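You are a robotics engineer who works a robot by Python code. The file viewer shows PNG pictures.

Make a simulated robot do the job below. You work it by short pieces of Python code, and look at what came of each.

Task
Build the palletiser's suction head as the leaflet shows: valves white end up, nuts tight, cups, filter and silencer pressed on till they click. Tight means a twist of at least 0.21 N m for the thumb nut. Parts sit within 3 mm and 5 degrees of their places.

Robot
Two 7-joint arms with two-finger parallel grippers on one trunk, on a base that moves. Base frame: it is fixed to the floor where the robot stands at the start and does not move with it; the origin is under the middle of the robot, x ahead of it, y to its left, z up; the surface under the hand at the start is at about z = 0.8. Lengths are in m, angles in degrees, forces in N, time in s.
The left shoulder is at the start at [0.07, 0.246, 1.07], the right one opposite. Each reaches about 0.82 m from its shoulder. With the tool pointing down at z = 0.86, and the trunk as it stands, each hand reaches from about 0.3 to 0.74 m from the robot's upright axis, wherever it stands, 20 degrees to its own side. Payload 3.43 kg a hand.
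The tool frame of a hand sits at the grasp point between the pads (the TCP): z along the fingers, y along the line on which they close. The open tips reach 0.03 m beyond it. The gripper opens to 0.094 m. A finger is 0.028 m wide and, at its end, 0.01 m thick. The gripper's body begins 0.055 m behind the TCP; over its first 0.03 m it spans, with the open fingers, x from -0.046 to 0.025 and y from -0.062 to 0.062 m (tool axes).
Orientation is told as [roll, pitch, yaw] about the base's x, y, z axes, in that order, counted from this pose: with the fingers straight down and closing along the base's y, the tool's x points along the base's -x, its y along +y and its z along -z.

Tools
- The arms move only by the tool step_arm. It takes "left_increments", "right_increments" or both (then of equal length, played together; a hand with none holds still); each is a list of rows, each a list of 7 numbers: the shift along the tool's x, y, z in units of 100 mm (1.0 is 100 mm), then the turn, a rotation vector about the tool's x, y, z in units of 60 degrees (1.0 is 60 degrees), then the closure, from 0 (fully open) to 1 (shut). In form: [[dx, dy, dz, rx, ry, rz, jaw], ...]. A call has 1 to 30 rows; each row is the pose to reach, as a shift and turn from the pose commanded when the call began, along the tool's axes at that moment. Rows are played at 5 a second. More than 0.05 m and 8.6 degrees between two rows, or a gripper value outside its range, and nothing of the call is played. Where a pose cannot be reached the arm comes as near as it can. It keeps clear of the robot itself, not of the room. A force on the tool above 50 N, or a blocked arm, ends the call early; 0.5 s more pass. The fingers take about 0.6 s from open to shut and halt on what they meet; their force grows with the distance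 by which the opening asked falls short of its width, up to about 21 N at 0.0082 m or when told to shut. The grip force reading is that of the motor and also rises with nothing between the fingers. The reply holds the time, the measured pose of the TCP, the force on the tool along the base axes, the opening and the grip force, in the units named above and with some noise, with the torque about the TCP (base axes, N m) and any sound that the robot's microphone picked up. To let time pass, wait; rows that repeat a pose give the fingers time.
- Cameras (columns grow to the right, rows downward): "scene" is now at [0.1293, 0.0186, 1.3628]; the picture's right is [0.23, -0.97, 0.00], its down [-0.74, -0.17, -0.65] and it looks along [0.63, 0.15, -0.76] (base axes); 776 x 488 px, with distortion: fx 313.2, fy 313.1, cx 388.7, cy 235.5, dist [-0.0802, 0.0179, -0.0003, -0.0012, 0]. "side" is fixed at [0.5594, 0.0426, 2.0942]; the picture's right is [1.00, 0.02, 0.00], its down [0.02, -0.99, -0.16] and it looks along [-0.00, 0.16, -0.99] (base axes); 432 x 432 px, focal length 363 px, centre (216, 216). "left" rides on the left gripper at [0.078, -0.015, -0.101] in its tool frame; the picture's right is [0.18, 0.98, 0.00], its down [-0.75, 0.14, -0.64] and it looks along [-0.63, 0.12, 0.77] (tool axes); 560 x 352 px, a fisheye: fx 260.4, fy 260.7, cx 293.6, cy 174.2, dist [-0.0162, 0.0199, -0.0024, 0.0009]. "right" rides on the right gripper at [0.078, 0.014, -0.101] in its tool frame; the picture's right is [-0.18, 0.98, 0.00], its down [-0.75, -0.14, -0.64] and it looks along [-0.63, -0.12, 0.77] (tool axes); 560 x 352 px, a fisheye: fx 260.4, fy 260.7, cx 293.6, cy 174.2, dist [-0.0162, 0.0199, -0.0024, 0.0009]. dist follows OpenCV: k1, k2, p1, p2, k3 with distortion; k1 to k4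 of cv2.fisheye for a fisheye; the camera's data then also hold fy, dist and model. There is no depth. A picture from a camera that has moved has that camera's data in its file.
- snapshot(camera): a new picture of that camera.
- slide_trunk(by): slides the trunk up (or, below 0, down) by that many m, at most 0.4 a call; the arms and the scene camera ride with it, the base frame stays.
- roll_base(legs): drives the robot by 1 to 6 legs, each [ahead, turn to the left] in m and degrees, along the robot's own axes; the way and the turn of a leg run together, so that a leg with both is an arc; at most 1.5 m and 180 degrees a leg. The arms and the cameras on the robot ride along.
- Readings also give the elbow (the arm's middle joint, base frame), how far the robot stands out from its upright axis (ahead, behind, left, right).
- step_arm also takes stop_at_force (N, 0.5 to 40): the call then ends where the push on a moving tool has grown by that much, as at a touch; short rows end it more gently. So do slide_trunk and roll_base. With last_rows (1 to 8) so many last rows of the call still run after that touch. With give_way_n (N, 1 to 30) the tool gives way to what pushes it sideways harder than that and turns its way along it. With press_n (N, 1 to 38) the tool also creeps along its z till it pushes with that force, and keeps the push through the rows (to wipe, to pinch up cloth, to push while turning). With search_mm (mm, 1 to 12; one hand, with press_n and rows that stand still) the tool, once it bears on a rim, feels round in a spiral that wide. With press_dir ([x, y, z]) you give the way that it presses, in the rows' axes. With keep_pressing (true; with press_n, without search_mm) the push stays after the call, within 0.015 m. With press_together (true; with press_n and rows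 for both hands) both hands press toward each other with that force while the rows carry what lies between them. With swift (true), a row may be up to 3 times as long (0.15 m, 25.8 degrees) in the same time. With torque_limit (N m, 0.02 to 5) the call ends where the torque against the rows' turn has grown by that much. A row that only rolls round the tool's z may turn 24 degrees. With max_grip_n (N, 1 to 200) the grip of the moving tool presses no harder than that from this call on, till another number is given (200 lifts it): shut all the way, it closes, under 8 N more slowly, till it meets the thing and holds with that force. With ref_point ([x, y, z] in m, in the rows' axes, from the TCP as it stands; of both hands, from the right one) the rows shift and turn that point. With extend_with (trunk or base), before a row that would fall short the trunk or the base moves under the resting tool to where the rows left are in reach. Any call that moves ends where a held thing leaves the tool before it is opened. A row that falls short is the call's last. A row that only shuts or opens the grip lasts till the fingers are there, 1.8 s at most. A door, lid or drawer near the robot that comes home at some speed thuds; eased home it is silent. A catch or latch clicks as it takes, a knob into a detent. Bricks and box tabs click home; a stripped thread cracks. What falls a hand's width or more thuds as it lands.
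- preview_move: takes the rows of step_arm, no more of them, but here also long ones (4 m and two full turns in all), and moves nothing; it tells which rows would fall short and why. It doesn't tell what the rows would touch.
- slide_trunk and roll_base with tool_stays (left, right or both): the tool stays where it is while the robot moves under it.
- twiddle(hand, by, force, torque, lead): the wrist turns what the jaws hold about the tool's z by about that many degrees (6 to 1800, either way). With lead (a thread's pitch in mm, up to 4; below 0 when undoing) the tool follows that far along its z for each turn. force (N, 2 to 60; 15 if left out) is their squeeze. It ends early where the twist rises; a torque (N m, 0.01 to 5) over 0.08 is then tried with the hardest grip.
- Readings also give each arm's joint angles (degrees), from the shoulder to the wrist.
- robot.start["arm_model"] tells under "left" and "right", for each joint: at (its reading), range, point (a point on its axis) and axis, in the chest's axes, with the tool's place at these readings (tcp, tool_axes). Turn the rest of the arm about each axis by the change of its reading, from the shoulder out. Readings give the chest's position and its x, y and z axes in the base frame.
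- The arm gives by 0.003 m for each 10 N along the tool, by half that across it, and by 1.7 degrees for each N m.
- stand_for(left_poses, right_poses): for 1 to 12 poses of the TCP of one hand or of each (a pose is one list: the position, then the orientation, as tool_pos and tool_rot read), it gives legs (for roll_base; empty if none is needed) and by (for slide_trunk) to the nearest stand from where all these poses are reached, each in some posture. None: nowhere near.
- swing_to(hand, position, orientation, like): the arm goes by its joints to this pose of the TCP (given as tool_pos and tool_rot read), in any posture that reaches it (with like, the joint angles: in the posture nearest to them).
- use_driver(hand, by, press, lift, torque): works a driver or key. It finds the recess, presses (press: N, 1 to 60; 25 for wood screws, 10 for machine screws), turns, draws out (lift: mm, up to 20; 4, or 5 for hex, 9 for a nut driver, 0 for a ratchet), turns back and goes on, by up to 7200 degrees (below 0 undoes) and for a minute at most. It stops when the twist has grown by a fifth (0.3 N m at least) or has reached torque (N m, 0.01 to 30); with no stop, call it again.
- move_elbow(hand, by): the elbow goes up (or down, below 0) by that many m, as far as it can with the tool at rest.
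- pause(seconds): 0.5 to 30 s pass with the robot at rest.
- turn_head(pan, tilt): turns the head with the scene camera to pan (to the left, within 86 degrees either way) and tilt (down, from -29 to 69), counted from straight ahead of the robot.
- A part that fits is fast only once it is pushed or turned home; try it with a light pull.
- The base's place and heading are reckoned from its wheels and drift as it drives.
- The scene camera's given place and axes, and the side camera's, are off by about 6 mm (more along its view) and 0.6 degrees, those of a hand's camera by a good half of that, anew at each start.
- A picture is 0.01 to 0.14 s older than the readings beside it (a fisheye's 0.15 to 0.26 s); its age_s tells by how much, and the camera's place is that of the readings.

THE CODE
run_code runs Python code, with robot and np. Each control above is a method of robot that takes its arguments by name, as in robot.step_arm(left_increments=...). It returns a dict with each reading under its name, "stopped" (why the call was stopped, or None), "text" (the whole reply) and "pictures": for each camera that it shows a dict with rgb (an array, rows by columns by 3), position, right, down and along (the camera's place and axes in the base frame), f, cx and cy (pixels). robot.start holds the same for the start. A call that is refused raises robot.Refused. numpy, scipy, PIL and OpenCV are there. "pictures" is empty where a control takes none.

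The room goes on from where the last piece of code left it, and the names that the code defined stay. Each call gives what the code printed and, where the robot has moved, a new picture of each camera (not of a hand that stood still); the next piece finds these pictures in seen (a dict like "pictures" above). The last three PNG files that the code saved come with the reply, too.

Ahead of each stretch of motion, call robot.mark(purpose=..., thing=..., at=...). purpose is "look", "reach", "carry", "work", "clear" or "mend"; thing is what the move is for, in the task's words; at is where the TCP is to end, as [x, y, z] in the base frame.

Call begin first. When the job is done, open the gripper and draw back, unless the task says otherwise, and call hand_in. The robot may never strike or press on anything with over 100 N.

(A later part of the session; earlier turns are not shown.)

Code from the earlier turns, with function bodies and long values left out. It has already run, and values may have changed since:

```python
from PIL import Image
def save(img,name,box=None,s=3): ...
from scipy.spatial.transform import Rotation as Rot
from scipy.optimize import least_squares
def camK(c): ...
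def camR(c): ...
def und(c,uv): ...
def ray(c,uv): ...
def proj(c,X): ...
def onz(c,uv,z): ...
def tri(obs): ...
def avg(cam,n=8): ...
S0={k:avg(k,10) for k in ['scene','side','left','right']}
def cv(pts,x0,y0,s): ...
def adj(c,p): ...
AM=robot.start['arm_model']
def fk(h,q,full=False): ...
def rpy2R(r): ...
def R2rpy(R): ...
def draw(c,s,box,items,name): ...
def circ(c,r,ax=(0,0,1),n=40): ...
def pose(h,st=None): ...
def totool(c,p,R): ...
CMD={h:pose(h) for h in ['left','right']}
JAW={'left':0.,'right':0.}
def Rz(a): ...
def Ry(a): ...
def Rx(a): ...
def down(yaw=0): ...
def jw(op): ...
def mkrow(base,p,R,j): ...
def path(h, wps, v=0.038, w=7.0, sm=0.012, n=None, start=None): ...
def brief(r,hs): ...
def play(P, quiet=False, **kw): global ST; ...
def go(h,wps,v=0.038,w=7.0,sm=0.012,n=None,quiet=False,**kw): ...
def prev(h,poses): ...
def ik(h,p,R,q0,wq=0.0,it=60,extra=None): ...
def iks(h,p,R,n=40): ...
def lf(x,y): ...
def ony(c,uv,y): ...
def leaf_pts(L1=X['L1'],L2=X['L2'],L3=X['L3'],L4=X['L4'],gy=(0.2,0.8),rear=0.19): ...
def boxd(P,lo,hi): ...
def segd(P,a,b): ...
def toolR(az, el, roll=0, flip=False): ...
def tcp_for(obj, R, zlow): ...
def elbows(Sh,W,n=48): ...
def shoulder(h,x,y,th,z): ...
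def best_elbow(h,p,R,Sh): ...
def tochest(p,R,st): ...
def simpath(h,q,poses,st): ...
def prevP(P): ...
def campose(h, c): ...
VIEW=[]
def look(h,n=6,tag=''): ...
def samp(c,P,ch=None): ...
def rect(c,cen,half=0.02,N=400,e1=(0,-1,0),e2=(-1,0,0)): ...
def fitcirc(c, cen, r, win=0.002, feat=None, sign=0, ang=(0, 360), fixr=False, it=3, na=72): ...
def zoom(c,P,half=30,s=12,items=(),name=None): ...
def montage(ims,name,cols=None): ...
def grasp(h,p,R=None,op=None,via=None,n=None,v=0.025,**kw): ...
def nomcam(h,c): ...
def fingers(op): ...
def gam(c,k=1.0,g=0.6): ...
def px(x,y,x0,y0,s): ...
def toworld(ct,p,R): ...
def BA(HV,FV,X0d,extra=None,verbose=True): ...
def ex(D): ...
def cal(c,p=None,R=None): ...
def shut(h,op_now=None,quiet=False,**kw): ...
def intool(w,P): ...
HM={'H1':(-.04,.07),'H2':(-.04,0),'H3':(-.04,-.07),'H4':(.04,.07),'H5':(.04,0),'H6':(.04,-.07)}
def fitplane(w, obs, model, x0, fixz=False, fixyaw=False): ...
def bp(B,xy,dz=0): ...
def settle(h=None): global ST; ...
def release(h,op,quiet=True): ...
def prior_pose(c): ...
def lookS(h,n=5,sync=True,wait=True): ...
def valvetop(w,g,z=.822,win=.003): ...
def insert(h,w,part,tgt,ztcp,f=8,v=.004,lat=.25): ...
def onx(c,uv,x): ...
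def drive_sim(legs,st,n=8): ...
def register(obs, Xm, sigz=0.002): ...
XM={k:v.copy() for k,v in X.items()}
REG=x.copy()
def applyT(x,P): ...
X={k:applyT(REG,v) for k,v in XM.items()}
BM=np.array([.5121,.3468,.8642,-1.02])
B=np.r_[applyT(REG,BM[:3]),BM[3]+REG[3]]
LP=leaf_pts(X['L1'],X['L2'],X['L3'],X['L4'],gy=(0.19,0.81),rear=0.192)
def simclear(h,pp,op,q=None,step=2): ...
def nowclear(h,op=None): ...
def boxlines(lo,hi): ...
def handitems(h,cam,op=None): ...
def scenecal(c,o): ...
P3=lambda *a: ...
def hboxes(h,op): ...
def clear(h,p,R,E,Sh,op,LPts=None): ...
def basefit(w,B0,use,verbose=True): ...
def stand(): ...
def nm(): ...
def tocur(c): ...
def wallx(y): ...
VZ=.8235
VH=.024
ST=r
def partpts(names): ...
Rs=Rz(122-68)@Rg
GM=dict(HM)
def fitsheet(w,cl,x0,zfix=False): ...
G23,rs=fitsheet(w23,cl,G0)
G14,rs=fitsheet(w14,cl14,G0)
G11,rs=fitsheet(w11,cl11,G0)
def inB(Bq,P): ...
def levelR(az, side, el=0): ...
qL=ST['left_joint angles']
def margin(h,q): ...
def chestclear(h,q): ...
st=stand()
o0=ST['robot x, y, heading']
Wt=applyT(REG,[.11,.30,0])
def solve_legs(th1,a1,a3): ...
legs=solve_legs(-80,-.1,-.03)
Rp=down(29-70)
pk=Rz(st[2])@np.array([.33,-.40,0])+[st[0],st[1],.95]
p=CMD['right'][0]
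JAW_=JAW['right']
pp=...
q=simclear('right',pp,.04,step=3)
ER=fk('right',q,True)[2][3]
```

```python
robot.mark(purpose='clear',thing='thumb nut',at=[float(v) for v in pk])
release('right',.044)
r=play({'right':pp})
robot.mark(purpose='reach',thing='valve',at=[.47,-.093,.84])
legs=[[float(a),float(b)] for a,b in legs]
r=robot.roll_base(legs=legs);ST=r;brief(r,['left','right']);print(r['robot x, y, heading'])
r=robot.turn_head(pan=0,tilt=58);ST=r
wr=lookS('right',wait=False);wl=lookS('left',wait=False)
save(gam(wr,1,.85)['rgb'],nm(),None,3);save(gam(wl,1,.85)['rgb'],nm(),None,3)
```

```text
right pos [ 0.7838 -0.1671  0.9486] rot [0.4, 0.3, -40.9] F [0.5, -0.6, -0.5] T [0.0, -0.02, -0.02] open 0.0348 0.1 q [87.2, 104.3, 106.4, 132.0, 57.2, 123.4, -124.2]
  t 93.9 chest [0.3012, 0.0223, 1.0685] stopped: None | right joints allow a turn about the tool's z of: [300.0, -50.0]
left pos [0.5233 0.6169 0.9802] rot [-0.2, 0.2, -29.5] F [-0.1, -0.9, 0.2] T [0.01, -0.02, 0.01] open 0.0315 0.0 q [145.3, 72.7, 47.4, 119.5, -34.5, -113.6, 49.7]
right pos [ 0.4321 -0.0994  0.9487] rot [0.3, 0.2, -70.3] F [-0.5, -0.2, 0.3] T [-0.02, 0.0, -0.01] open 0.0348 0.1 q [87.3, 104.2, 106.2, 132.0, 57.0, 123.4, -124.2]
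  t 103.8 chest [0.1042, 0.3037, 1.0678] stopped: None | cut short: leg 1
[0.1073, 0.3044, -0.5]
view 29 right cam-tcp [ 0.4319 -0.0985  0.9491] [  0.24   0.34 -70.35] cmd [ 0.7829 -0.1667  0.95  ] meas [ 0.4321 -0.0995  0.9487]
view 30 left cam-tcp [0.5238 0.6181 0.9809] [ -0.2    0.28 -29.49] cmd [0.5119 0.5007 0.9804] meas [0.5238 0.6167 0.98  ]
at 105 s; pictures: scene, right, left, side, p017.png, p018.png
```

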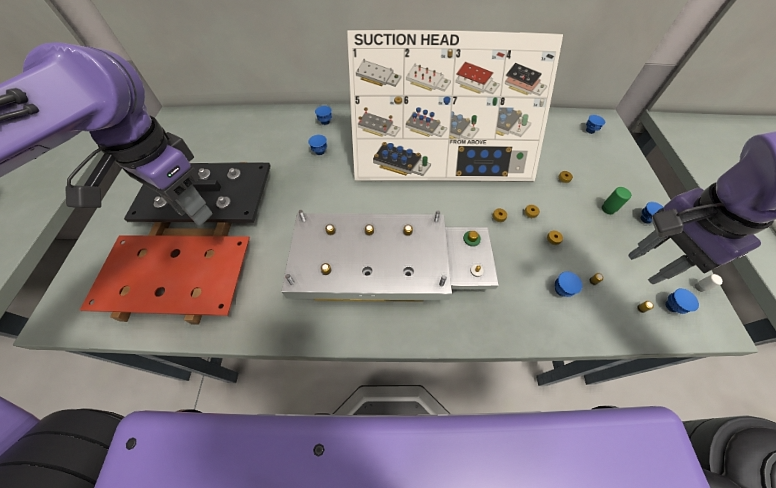

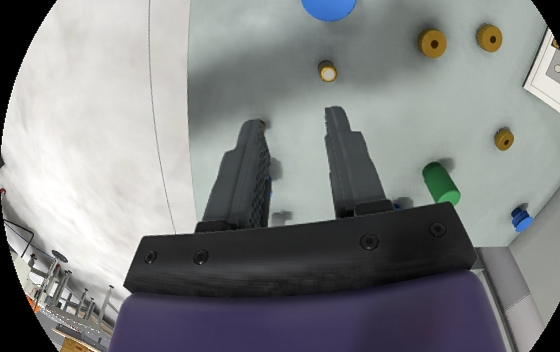

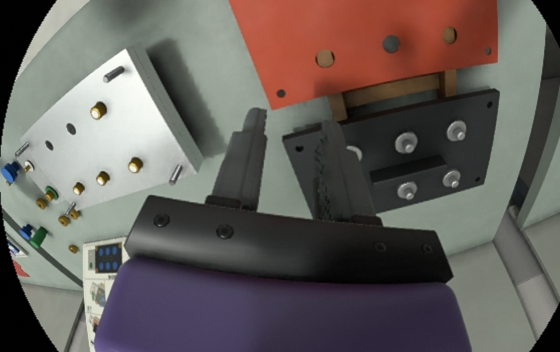

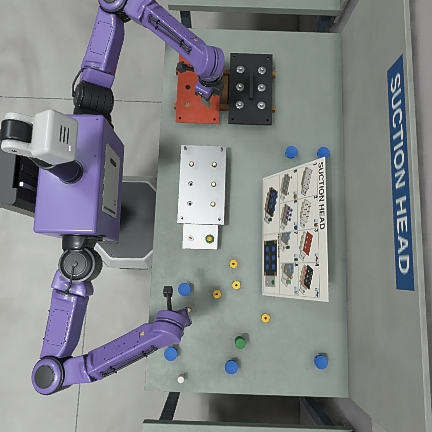

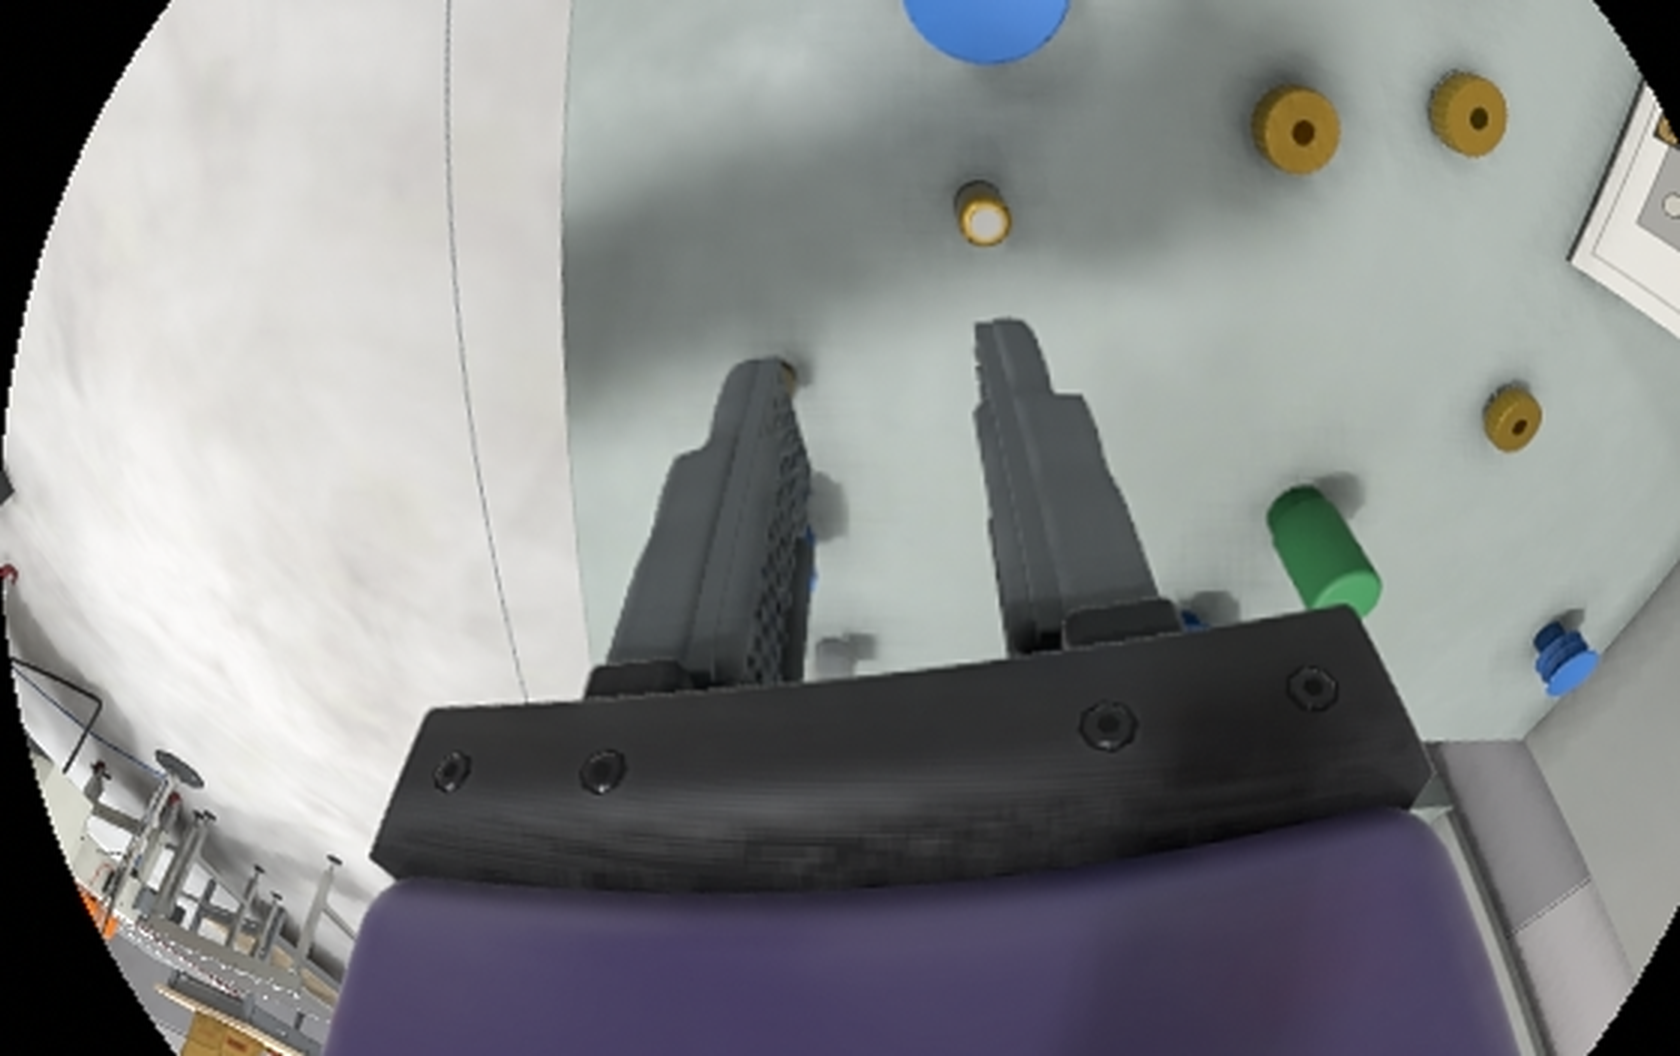

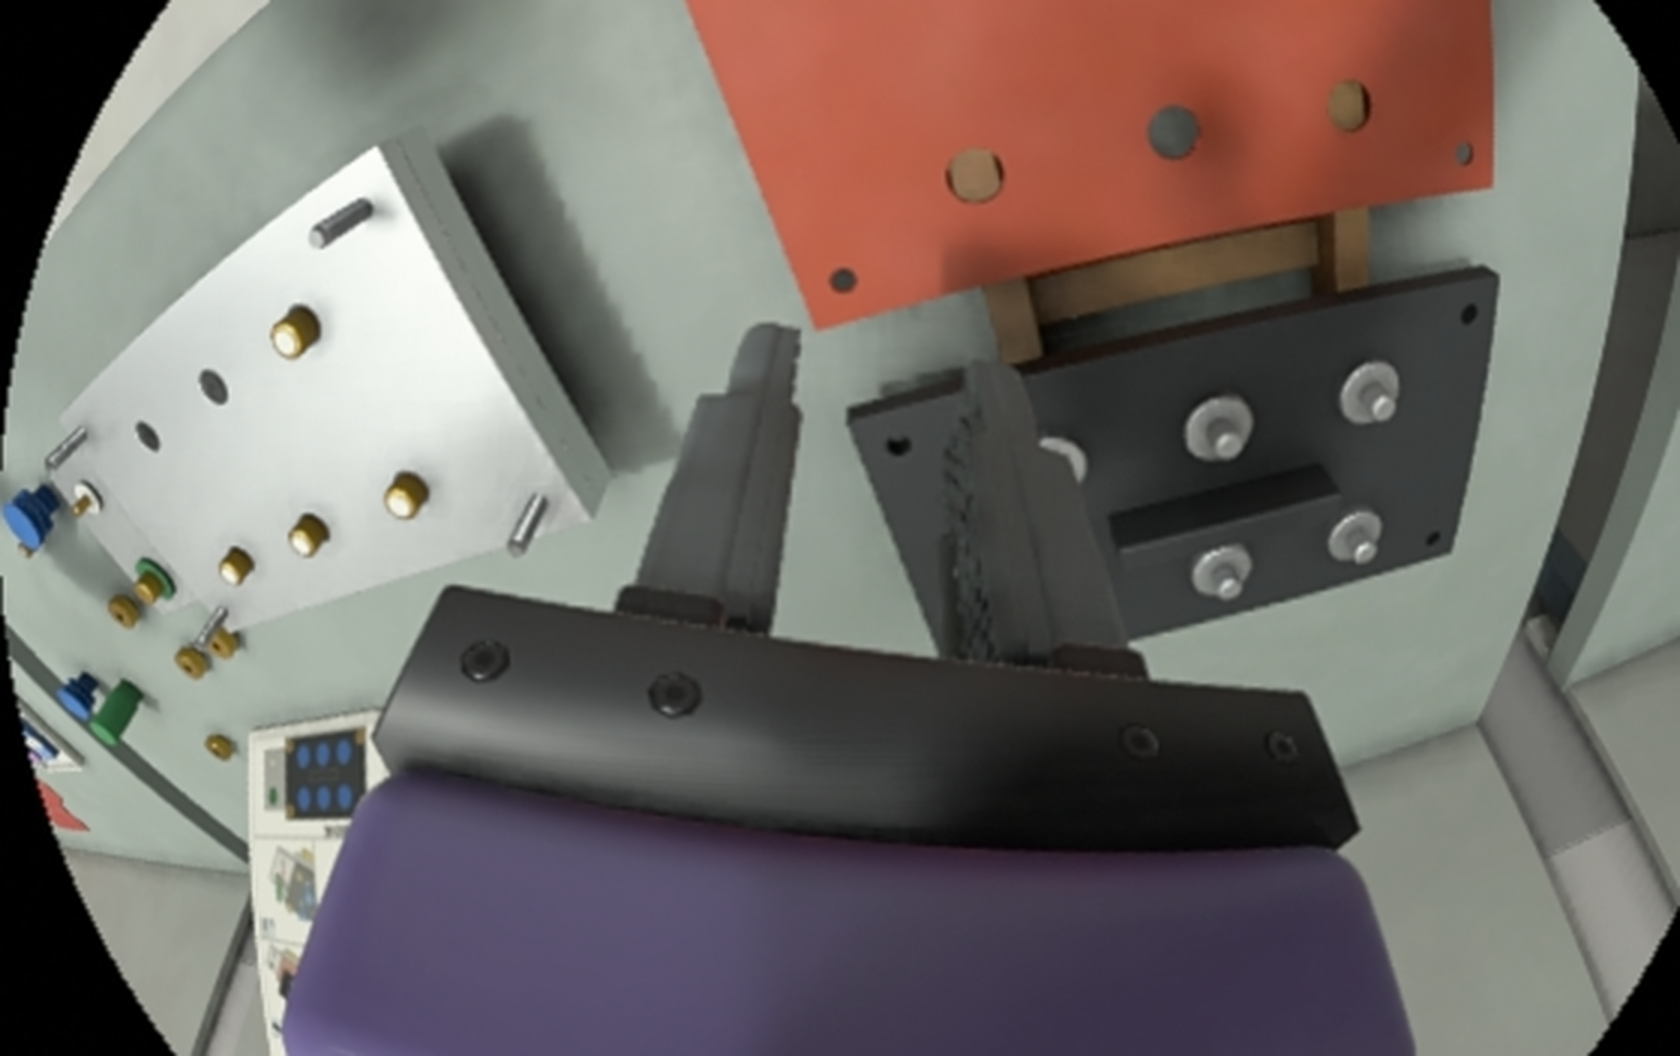

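```python
sdn=avg('side',8);d=np.abs(sdn['rgb']-S0['side']['rgb']).mean(2)
montage([np.array(Image.fromarray(sdn['rgb'].astype(np.uint8)).crop((140,20,360,410)).resize((660,1170),Image.LANCZOS)),np.array(Image.fromarray(np.clip(d*4,0,255).astype(np.uint8)).convert('RGB').crop((140,20,360,410)).resize((660,1170),Image.LANCZOS))],nm())
def fromT(x,P):
    c0=np.array([.6,.2,0]);return (np.asarray(P)-c0-x[:3])@Rz(x[3])+c0
Gf=(G23+G14+G11)/3;GMAP=np.r_[fromT(REG,Gf[:3]),Gf[3]-REG[3]];print(GMAP)
for n in ['N1','N2','N3']: XM[n][2]=.8145
for n in ['V5','V6']: XM[n][2]=.8235
XM.update({'g'+n:bp(GMAP,GM[n]) for n in GM});XM.update({'b'+n:bp(BM,GM[n]) for n in GM})
o29=cv(dict(V5=(985,222),N2=(1304,131),N4=(1480,119),N3=(1519,427)),0,0,3)
o30=cv(dict(gH6=(974,175),gH5=(1173,132),gH4=(1348,105),gc4=(817,331),gc2=(1494,186),bH2=(214,386),bH3=(148,437),bc1=(380,146),bc2=(590,517)),0,0,3)
x,T=register([(wr,o29)],XM);x,T=register([(wl,o30)],XM);x,T=register([(wr,o29),(wl,o30)],XM)
```

```text
[ 0.4892  0.7273  0.8256 -0.9501]
reg [-0.0114 -0.0026  0.0006 -0.4431] res [ 0.2 -0.   0.4  0.7 -0.4 -3.1 -0.5  0.4  0.3]
reg [-0.0099 -0.0032 -0.0005 -0.0669] res [ 0.5 -0.  -0.1 -0.1 -0.1 -0.  -0.  -0.1 -1.   0.2 -0.1  0.2  0.1 -0.2 -1.1 -0.8  1.2  1.3 -0.3]
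reg [-0.0114 -0.0032 -0.0005 -0.2419] res [ 1.   0.9  0.3  1.3 -0.7 -2.7 -0.5  0.1  0.8 -0.1  0.2 -0.   0.1  0.3 -0.  -0.3 -0.9  0.7 -0.4 -0.5 -0.2 -0.9 -1.  -1.5  1.   1.  -0.3]
at 105 s; pictures: p019.png
```

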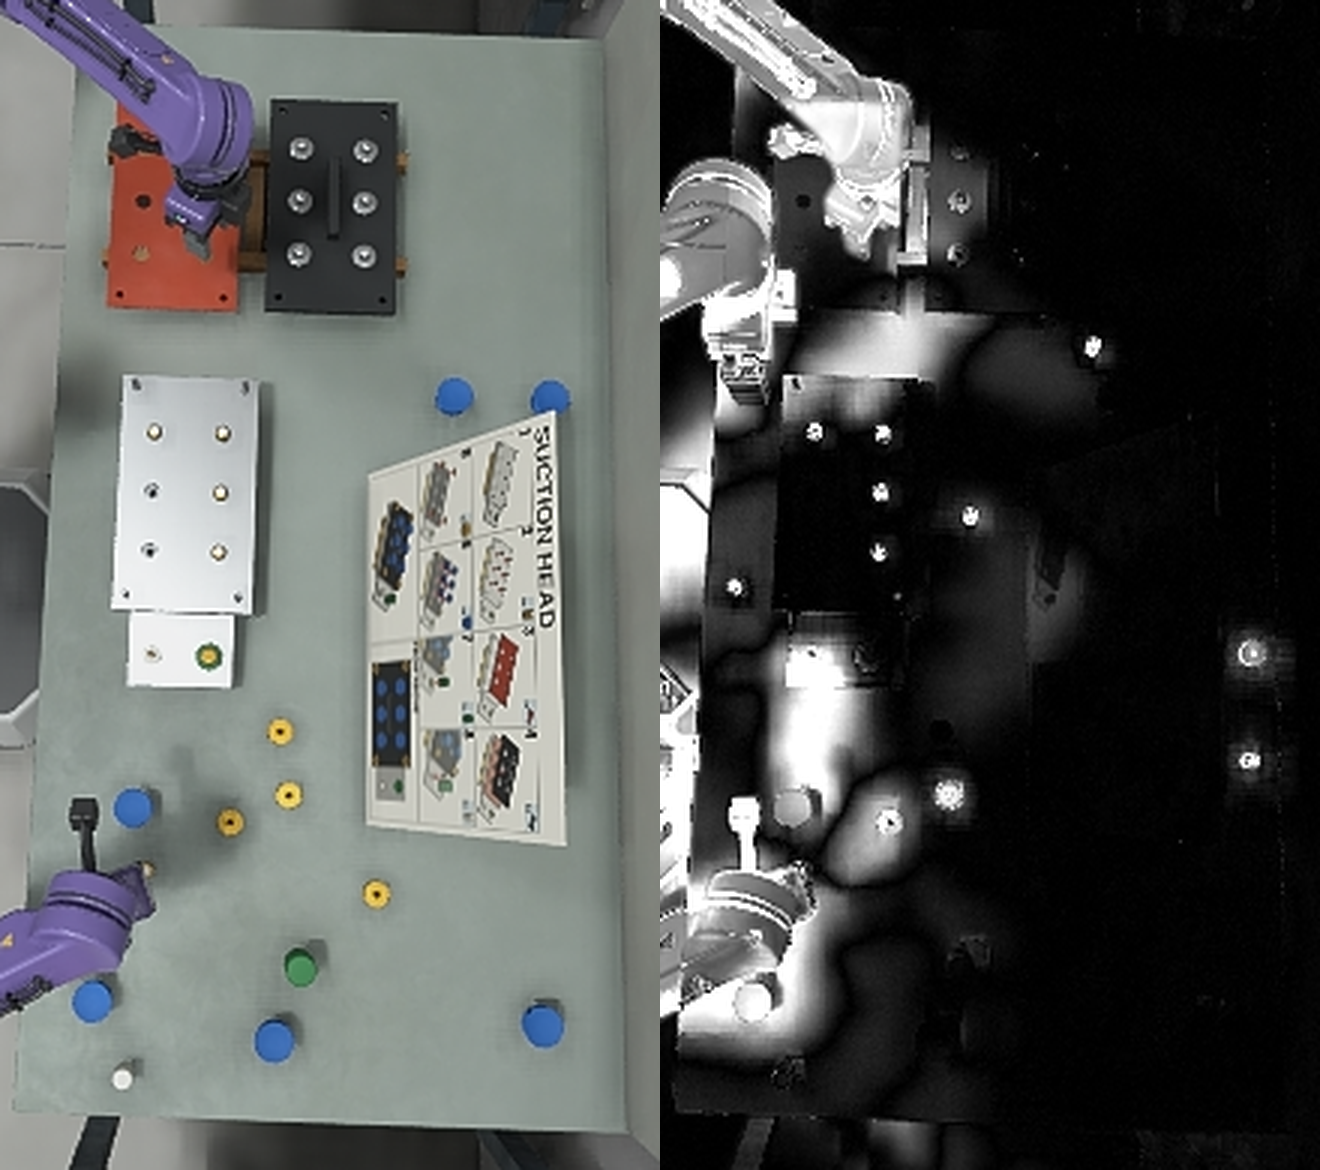

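```python
def setreg(x):
    global REG,X,B,G,LP,wallx
    REG=np.array(x);REG[2]=0;X={k:applyT(REG,v) for k,v in XM.items()}
    B=np.r_[applyT(REG,BM[:3]),BM[3]+REG[3]];G=np.r_[applyT(REG,GMAP[:3]),GMAP[3]+REG[3]]
    LP=leaf_pts(X['L1'],X['L2'],X['L3'],X['L4'],gy=(0.19,0.81),rear=0.192)
    a=applyT(REG,WALLM[0]);b=applyT(REG,WALLM[1]);wallx=lambda y:a[0]+(b[0]-a[0])*(y-a[1])/(b[1]-a[1])
WALLM=[fromT(REG,[wallx(y),y,0]) for y in (0,.6)]
setreg(x);ZT=.7995
def vtop(w,g,z=VZ,win=.003,**kw):
    ce,rr,e=fitcirc(w,onz(w,proj(w,g)[0],z)[0],0.005,win=win,feat=(0,0,1),sign=1,**kw)
    ce2,rr2,e2=fitcirc(w,ce,0.0051,win=.0012,feat=(-1,0,1),sign=1,**kw);print('valve',ce,ce2,round(rr,5),round(e,5),round(e2,5));return ce,ce2
v5=np.mean(vtop(wr,X['V5']),0)
Rq=down(-70);pg=np.r_[v5[:2],.839]
robot.mark(purpose='reach',thing='valve',at=[float(v) for v in pg])
r=go('right',[(pg+[0,0,.035],Rq),(pg,Rq)],v=.03)
w=lookS('right');ce=np.mean(vtop(w,v5),0);print(intool(w,ce))
if np.linalg.norm(intool(w,ce)[:2])<.004:
    r=shut('right');w=lookS('right',wait=False);ce=vtop(w,ce,win=.002,ang=(-70+170,-70+370),fixr=True)[1];vin=intool(w,ce);print(vin)
a,_=zoom(gam(w),ce,40,10,[(circ(ce,.005),(255,0,0),'l')]);montage([a],nm())
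```

```text
valve [ 0.4606 -0.0887  0.8235] [ 0.4605 -0.0888  0.8235] 0.00583 0.00029 4e-05
right pos [ 0.4628 -0.0882  0.8389] rot [-0.1, -0.2, -69.9] F [-0.2, -0.9, 0.3] T [-0.01, 0.02, 0.01] open 0.0348 0.1 q [82.4, 97.8, 89.9, 128.9, 54.8, 100.7, -110.2]
  t 106.7 chest [0.1044, 0.3039, 1.0678] stopped: None | right joints allow a turn about the tool's z of: [280.0, -60.0]
view 31 right cam-tcp [ 0.4613 -0.0878  0.8397] [ -0.12  -0.1  -69.94] cmd [ 0.4605 -0.0888  0.839 ] meas [ 0.4625 -0.0882  0.8389]
valve [ 0.4618 -0.0878  0.8235] [ 0.4617 -0.0874  0.8235] 0.0049 0.00012 8e-05
[0.0005 0.     0.0158]
right pos [ 0.4627 -0.0882  0.8388] rot [-0.1, -0.2, -69.9] F [0.3, -0.7, 0.0] T [0.02, 0.01, -0.02] open 0.0147 19.4 q [82.4, 97.8, 89.8, 129.0, 54.8, 100.6, -110.2]
  t 108.4 chest [0.1044, 0.3039, 1.0678] stopped: None | right joints allow a turn about the tool's z of: [280.0, -60.0]
view 32 right cam-tcp [ 0.4615 -0.0878  0.8397] [ -0.12  -0.09 -69.94] cmd [ 0.4619 -0.088   0.8393] meas [ 0.4627 -0.0882  0.8388]
valve [ 0.4615 -0.0881  0.8235] [ 0.4621 -0.0871  0.8235] 0.005 0.00016 9e-05
[0.0008 0.0004 0.0157]
at 108 s; pictures: scene, right, side, p020.png
```

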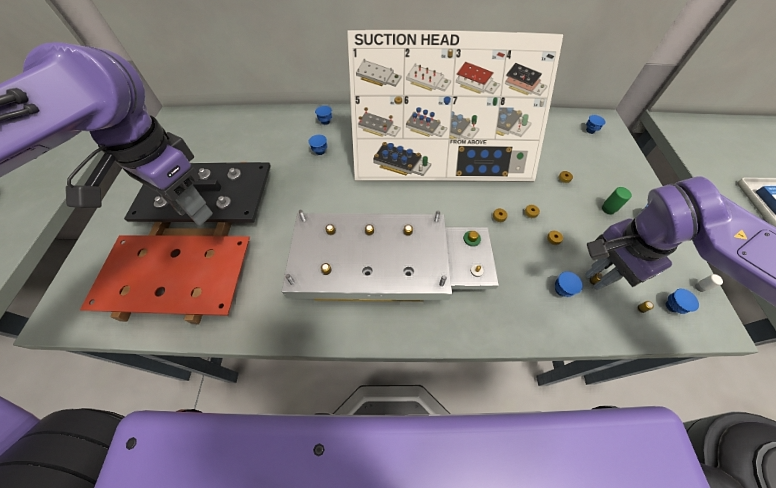

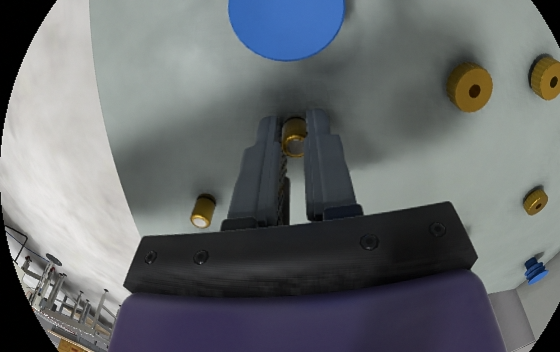

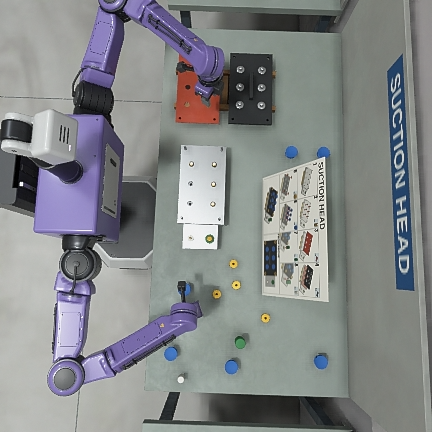

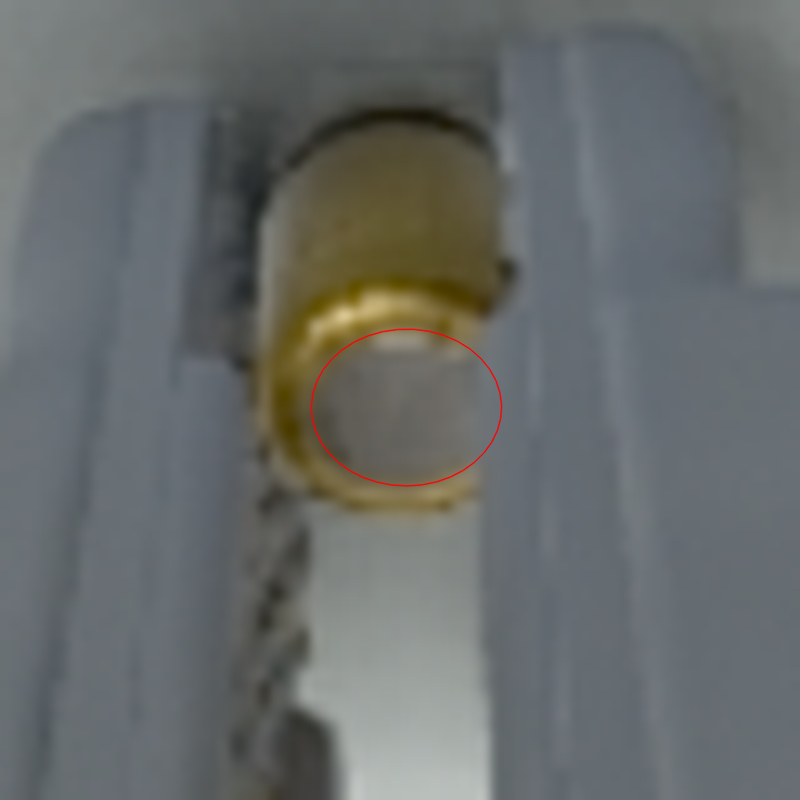

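```python
vin=np.array([.0004,.0001,.0158])
def carry_valve(h,hole,yaw,via):
    R=down(yaw);tgt=bp(B,HM[hole]);ph=tgt+[0,0,VH+.005]-R@vin;p=CMD[h][0]
    robot.mark(purpose='carry',thing='valve',at=[float(v) for v in ph])
    pp=path(h,[(p+[0,.003,.06],)]+via+[([ph[0],ph[1]-.02,.945],R),(ph+[0,0,.015],R),(ph,R)],v=.042,sm=.012)
    r=prevP({h:pp})
    assert 'every row' in r['text']
    play({h:pp});return lookS(h)
w=carry_valve('right','H2',-15,[([.47,.08,.95],down(-45))])
def baseview(w,B0,holes,seated,target,yaw):
    obs={};mdl=dict(GM)
    for n in holes:
        ce,rr,e=fitcirc(w,bp(B0,HM[n]),.0087,win=.004);obs[n],rr,e=fitcirc(w,ce,.0087,win=.0015);print(n,obs[n],round(rr,5),round(e,5))
    for n in seated:
        obs['s'+n]=vtop(w,bp(B0,HM[n],.0124),B0[2]+.0124)[0];mdl['s'+n]=HM[n]+(.0124,)
    obs[target],rr,e=fitcirc(w,bp(B0,HM[target]),.0087,win=.002,ang=(yaw+120,yaw+240),fixr=True,feat=(1,1,1),sign=-1);print('rim',obs[target],e)
    Bn,rs=fitplane(w,obs,mdl,B0);print('base',Bn,rs);return Bn
Bn=baseview(w,B,['H3'],['H1','H6'],'H2',-15);tgt=bp(Bn,HM['H2']);part=w['tcp']+w['R']@vin;print(tgt,part)
a,_=zoom(gam(w),tgt,30,12,[(circ(tgt,.0087),(255,0,0),'l'),(circ(part,.005),(0,255,0),'l'),(circ(part-[0,0,.020],.008),(0,255,0),'l')])
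b,_=zoom(gam(w),tgt,30,12);montage([a,b],nm())
```

```text
every row is in reach
right pos [0.462  0.3442 0.9116] rot [0.1, 0.3, -15.0] F [-0.3, 0.2, 0.6] T [-0.01, 0.01, -0.03] open 0.0147 19.7 q [88.4, 14.8, 95.9, 110.1, 51.0, 117.6, -109.7]
  t 111.7 chest [0.105, 0.3037, 1.0731] stopped: None | right joints allow a turn about the tool's z of: [320.0, -70.0]
view 33 right cam-tcp [0.4611 0.3449 0.91  ] [  0.09   0.21 -15.14] cmd [0.4617 0.3446 0.909 ] meas [0.4622 0.3444 0.9113]
H3 [0.459  0.2755 0.8642] 0.00869 8e-05
valve [0.4622 0.414  0.8766] [0.4619 0.4137 0.8766] 0.00494 6e-05 7e-05
valve [0.539  0.2729 0.8766] [0.5381 0.2735 0.8766] 0.00635 0.00014 4e-05
rim [0.4604 0.3452 0.8642] 6.159902225671983e-05
base [ 0.5012  0.3436  0.8631 -1.371 ] [-0.17  0.08  0.4  -0.07  0.19 -0.69 -0.38  0.47]
[0.4612 0.3446 0.8631] [0.4612 0.3449 0.8949]
at 112 s; pictures: scene, right, side, p021.png
```

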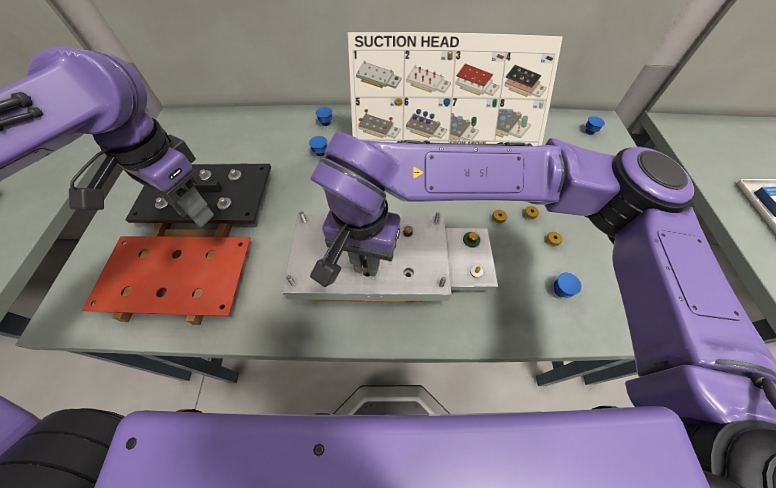

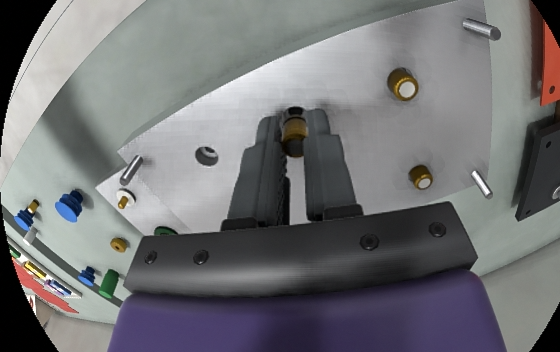

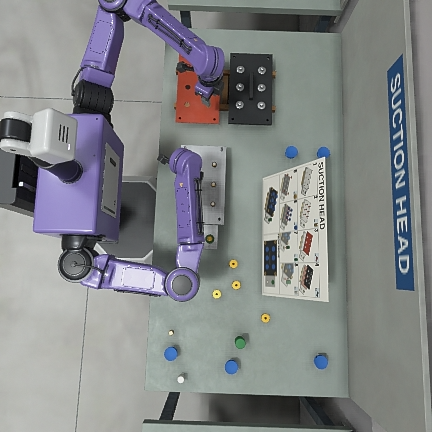

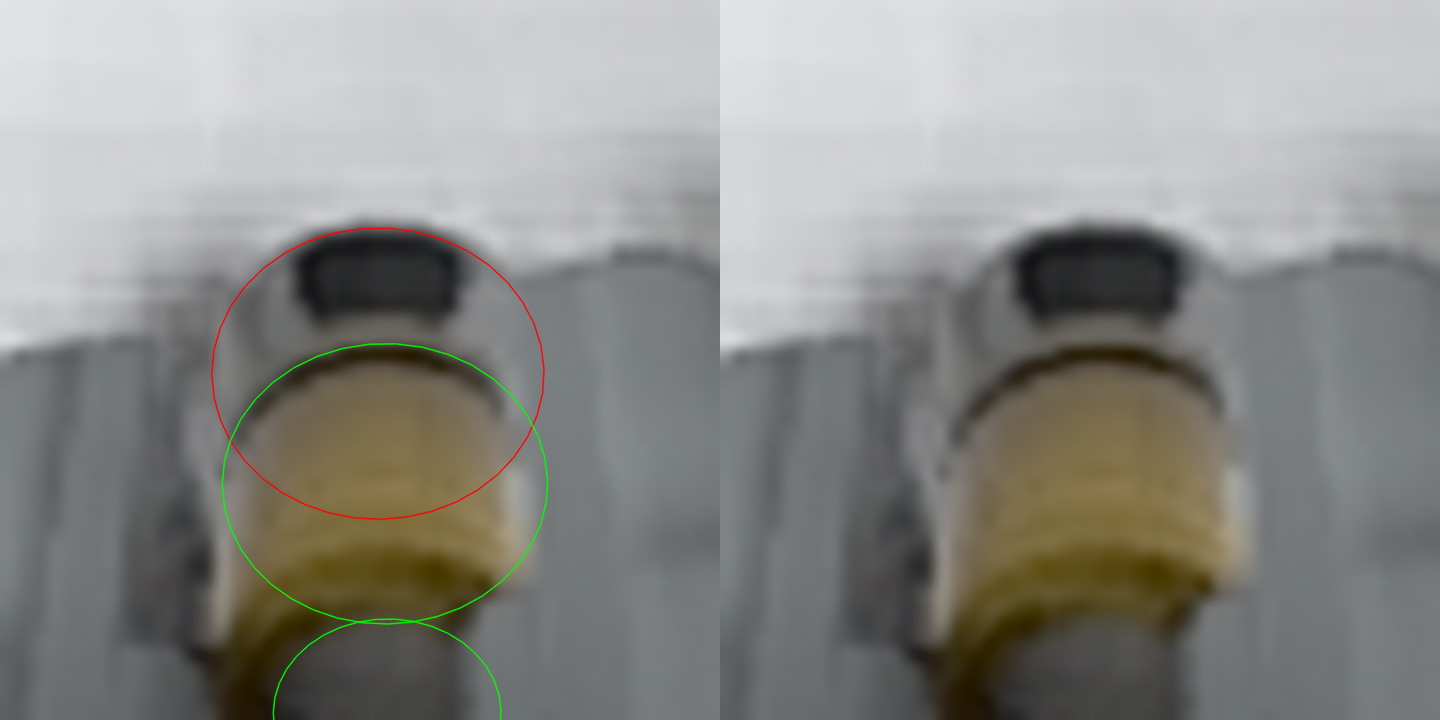

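```python
Bn=baseview(w,B,['H3'],['H1','H4'],'H2',-15);tgt=bp(Bn,HM['H2'])
r=insert('right',w,part,tgt,tgt[2]+.0315,lat=.2)
if not r['stopped']:
    robot.mark(purpose='clear',thing='valve',at=[.461,.33,.945])
    release('right',.032);p=CMD['right'][0]
    w32=cal(VIEW[32]);v6=np.mean(vtop(w32,X['V6']),0);print(X['V6'])
    pg=np.r_[v6[:2],.839]
    robot.mark(purpose='reach',thing='valve',at=[float(v) for v in pg])
    pp=path('right',[(p+[0,-.003,.055],),([.45,.08,.95],down(-40)),(pg+[0,0,.07],down(-70)),(pg+[0,0,.03],),(pg,)],v=.042,sm=.012)
    r=prevP({'right':pp});assert 'every row' in r['text']
    r=play({'right':pp})
    w=lookS('right');ce=np.mean(vtop(w,v6),0);print(intool(w,ce))
    if np.linalg.norm(intool(w,ce)[:2])<.004:
        vin=intool(w,ce);r=shut('right');w=lookS('right',wait=False);c2=np.mean(vtop(w,ce,win=.002,ang=(-70+170,-70+370),fixr=True),0);print(intool(w,c2));vin=np.array([(vin[0]+intool(w,c2)[0])/2,.0001,vin[2]])
    a,_=zoom(gam(w),ce,40,10,[(circ(w['tcp']+w['R']@vin,.005),(255,0,0),'l')]);montage([a],nm())
```

```text
H3 [0.459  0.2755 0.8642] 0.00869 8e-05
valve [0.4622 0.414  0.8766] [0.4619 0.4137 0.8766] 0.00494 6e-05 7e-05
valve [0.541  0.4138 0.8766] [0.5404 0.4136 0.8766] 0.00488 7e-05 4e-05
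rim [0.4604 0.3452 0.8642] 6.159902225671983e-05
base [ 0.5011  0.344   0.863  -1.056 ] [ 0.36  0.29  0.56 -0.84 -0.93  0.37 -0.08  0.26]
shift [-0.0001 -0.0001] -0.016132550783960142
right pos [0.4628 0.3431 0.8949] rot [0.1, 0.3, -15.0] F [0.0, -0.4, 0.1] T [-0.01, 0.02, 0.01] open 0.0147 19.8 q [86.9, 15.0, 94.6, 110.3, 50.0, 115.9, -108.9]
  t 113.8 chest [0.105, 0.304, 1.0731] stopped: None | right joints allow a turn about the tool's z of: [320.0, -70.0]
valve [ 0.4039 -0.1636  0.8235] [ 0.4042 -0.1628  0.8235] 0.00492 0.00014 7e-05
[ 0.4029 -0.1651  0.8235]
every row is in reach
right pos [ 0.4034 -0.1634  0.8384] rot [0.2, -0.1, -70.0] F [0.6, 0.7, -0.1] T [0.02, -0.03, -0.01] open 0.0316 0.1 q [86.7, 115.4, 85.0, 129.7, 55.4, 99.6, -126.5]
  t 118.3 chest [0.1058, 0.304, 1.0696] stopped: None | right joints allow a turn about the tool's z of: [350.0, -50.0]
view 34 right cam-tcp [ 0.4025 -0.1637  0.8395] [  0.27   0.02 -70.05] cmd [ 0.4041 -0.1632  0.839 ] meas [ 0.4035 -0.1633  0.8385]
valve [ 0.4025 -0.1642  0.8235] [ 0.4023 -0.1635  0.8235] 0.0052 0.00022 7e-05
[-0.0001 -0.0007  0.0155]
right pos [ 0.4036 -0.1639  0.8389] rot [0.3, -0.2, -70.0] F [-0.1, 0.0, 0.7] T [0.0, 0.0, 0.0] open 0.0146 19.1 q [86.7, 115.7, 85.0, 129.9, 55.4, 99.4, -126.5]
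  t 120.1 chest [0.1058, 0.304, 1.0696] stopped: None | right joints allow a turn about the tool's z of: [350.0, -50.0]
view 35 right cam-tcp [ 0.4026 -0.1648  0.8393] [  0.31   0.02 -70.08] cmd [ 0.403  -0.1635  0.839 ] meas [ 0.4036 -0.1639  0.8389]
valve [ 0.4022 -0.1622  0.8235] [ 0.4019 -0.1631  0.8235] 0.005 6e-05 0.0
[ 0.0019 -0.0005  0.0156]
at 120 s; pictures: scene, right, side, p022.png
```

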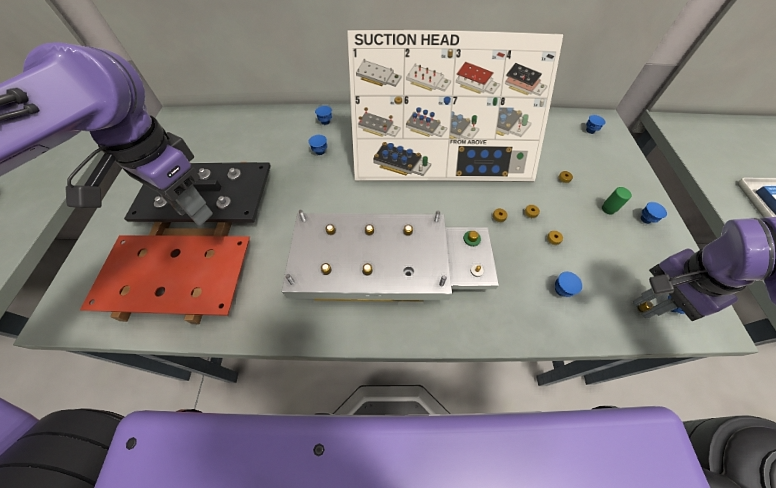

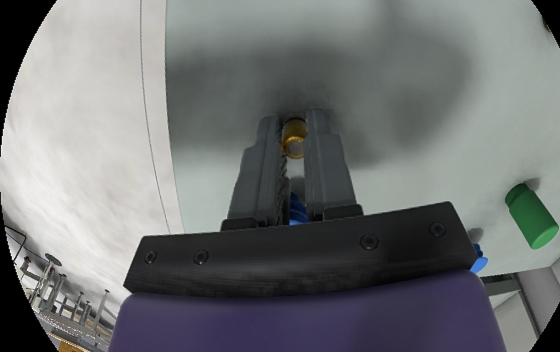

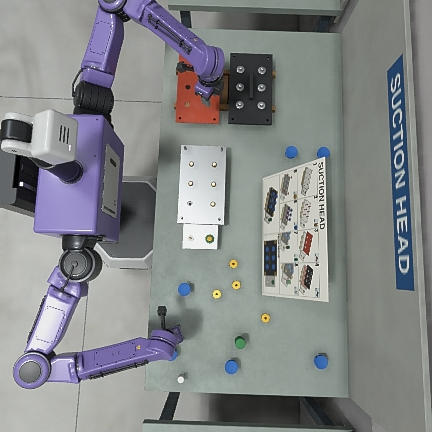

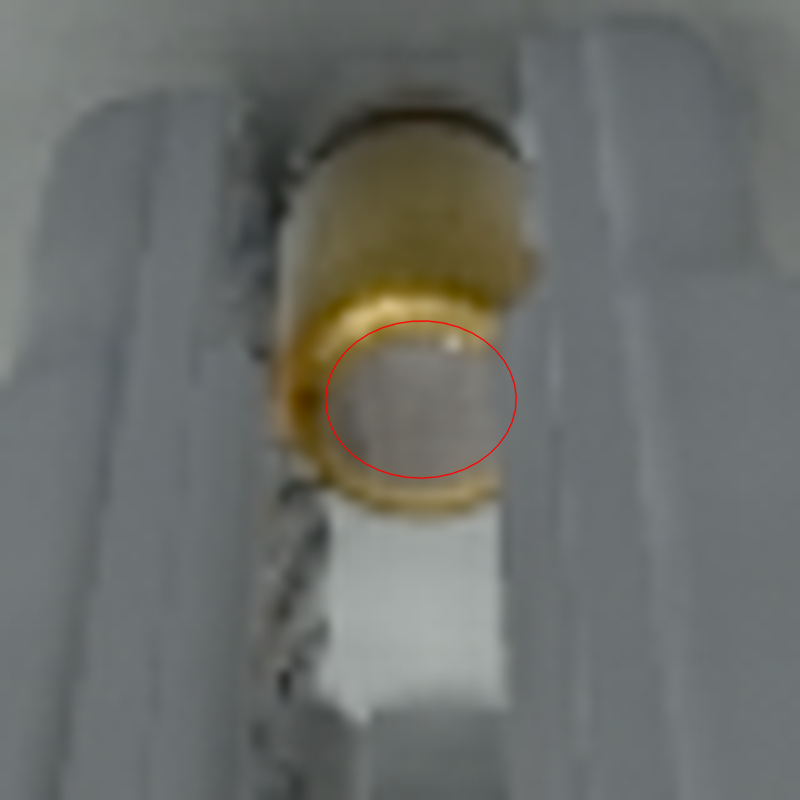

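```python
vin=np.array([-.0002,.0001,.0156]);B=np.r_[(B[:2]+Bn[:2])/2,B[2:]]
w=carry_valve('right','H3',-20,[([.45,.05,.95],down(-45))])
Bn=baseview(w,B,[],['H1','H2','H5'],'H3',-20);tgt=bp(Bn,HM['H3']);part=w['tcp']+w['R']@vin;print(tgt,part)
a,_=zoom(gam(w),tgt,30,12,[(circ(tgt,.0087),(255,0,0),'l'),(circ(part,.005),(0,255,0),'l'),(circ(part-[0,0,.020],.008),(0,255,0),'l')])
b,_=zoom(gam(w),tgt,30,12);montage([a,b],nm())
```

```text
every row is in reach
right pos [0.4585 0.2748 0.9082] rot [0.0, -0.2, -20.1] F [0.2, 0.0, 0.0] T [-0.01, -0.03, 0.05] open 0.0146 19.6 q [88.6, 29.1, 96.7, 121.3, 52.3, 117.8, -107.7]
  t 123.7 chest [0.1053, 0.304, 1.0678] stopped: None | right joints allow a turn about the tool's z of: [310.0, -70.0]
view 36 right cam-tcp [0.4605 0.273  0.9089] [  0.1   -0.09 -20.2 ] cmd [0.4595 0.2749 0.9088] meas [0.4586 0.2748 0.9079]
valve [0.4623 0.413  0.8766] [0.4619 0.4127 0.8766] 0.00496 7e-05 0.00013
valve [0.4611 0.3436 0.8766] [0.4608 0.3434 0.8766] 0.00496 6e-05 7e-05
valve [0.5402 0.3422 0.8766] [0.5395 0.342  0.8766] 0.00492 7e-05 5e-05
rim [0.4593 0.2746 0.8642] 0.00010159621298457341
base [ 0.5016  0.3432  0.8628 -1.2347] [ 0.02  0.11  0.15 -0.39 -0.24 -0.07  0.02  0.35]
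[0.4601 0.2741 0.8628] [0.4598 0.2739 0.8928]
at 124 s; pictures: scene, right, side, p023.png
```

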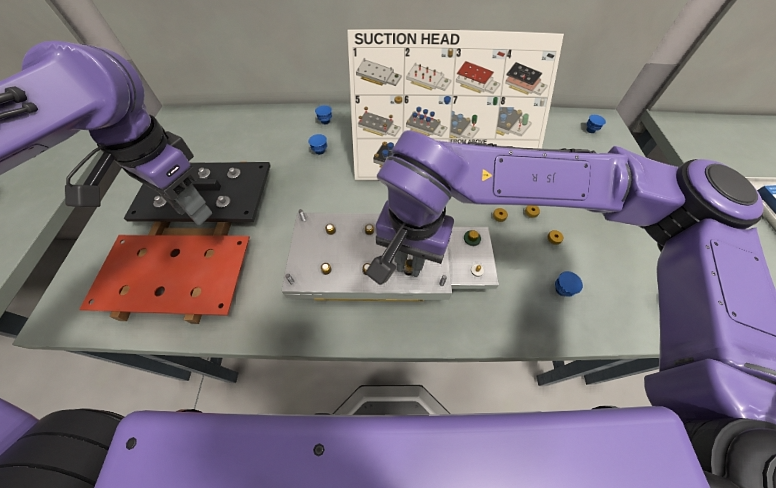

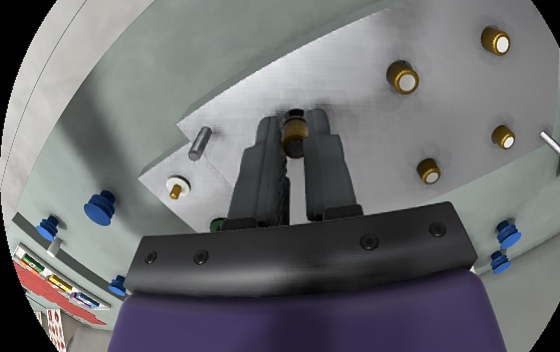

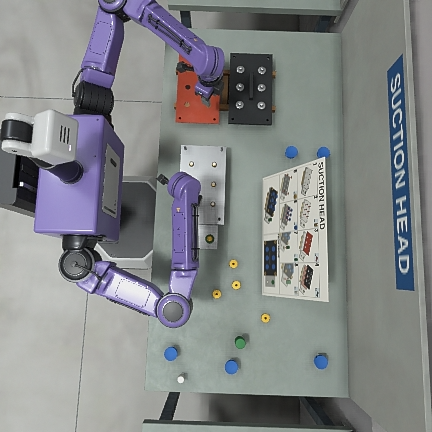

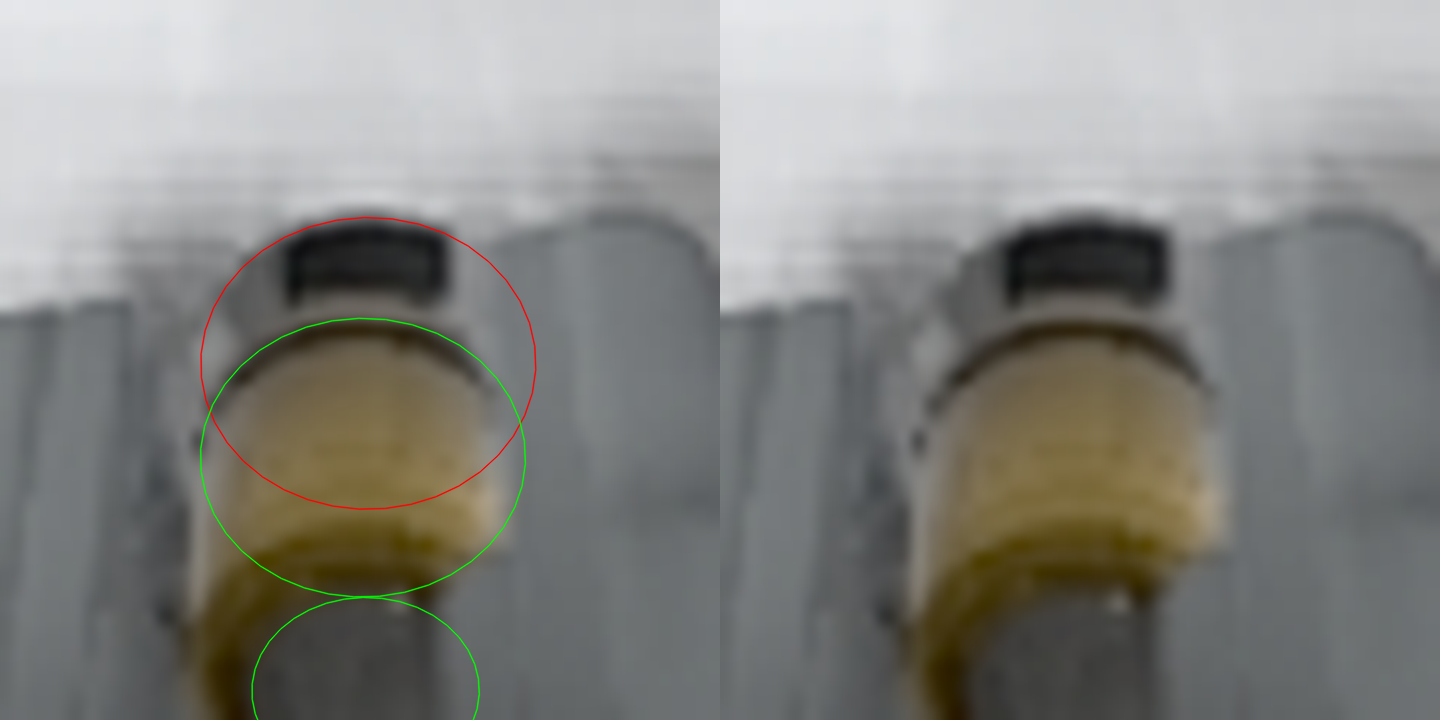

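```python
r=insert('right',w,part-[.0001,.0003,0],tgt,tgt[2]+.0318,lat=.2)
if not r['stopped']:
    robot.mark(purpose='clear',thing='valve',at=[.46,.274,1.04]);release('right',.032)
print(G,B,ST['left_joint angles'])
st=stand()
def half(Ra,Rb,t=.5): return Rot.from_rotvec(Rot.from_matrix(Rb@Ra.T).as_rotvec()*t).as_matrix()@Ra
for dz in (.10,.17):
  for sd_ in (-1,1):
    Rg_=levelR(-1.2,sd_);o=np.array([0,0,-dz]);R_=CMD['left'][1]
    ps_=[(np.array([.43,.72,1.0])+o,half(R_,Rg_)),(np.array([.35,.724,.88])+o,Rg_),(np.array([.35,.724,.8245])+o,Rg_),(np.array([.39,.724,.8245])+o,Rg_),(np.array([.39,.724,.92])+o,Rg_),(np.array([.412,.345,.92])+o,Rg_),(np.array([.412,.345,.88])+o,Rg_),(np.array([.37,.345,.88])+o,Rg_)]
    print(dz,sd_,end=' ');prev('left',ps_[:5])
```

```text
shift [0.0004 0.0005] -0.013757555768198704
right pos [0.4597 0.2755 0.8945] rot [0.0, -0.2, -20.1] F [-0.9, -0.2, -1.0] T [0.0, 0.03, 0.01] open 0.0146 18.9 q [87.3, 28.9, 95.4, 121.1, 51.2, 116.3, -107.0]
  t 125.6 chest [0.1052, 0.3039, 1.0678] stopped: None | right joints allow a turn about the tool's z of: [310.0, -70.0]
[ 0.4801  0.7245  0.8256 -1.192 ] [ 0.5012  0.344   0.8642 -1.2619] [146.5, 72.3, 46.1, 119.5, -34.4, -113.0, 49.3]
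0.1 -1 every row is in reach
0.1 1 left hand would fall short: row 1, 2, 3, 4, 5 (row 1: joint 4 at its end (1 is at the shoulder); short by 0.081 m and 27.0 degrees; another posture of the arm reaches the last pose; with extend_with the robot looks for a place from which the rows are in reach)
0.17 -1 every row is in reach
0.17 1 left hand would fall short: row 1, 2, 3, 4, 5 (row 1: joint 4 at its end (1 is at the shoulder); short by 0.107 m and 28.0 degrees; another posture of the arm reaches the last pose; with extend_with the robot looks for a place from which the rows are in reach)
at 126 s; pictures: scene, right, side
```

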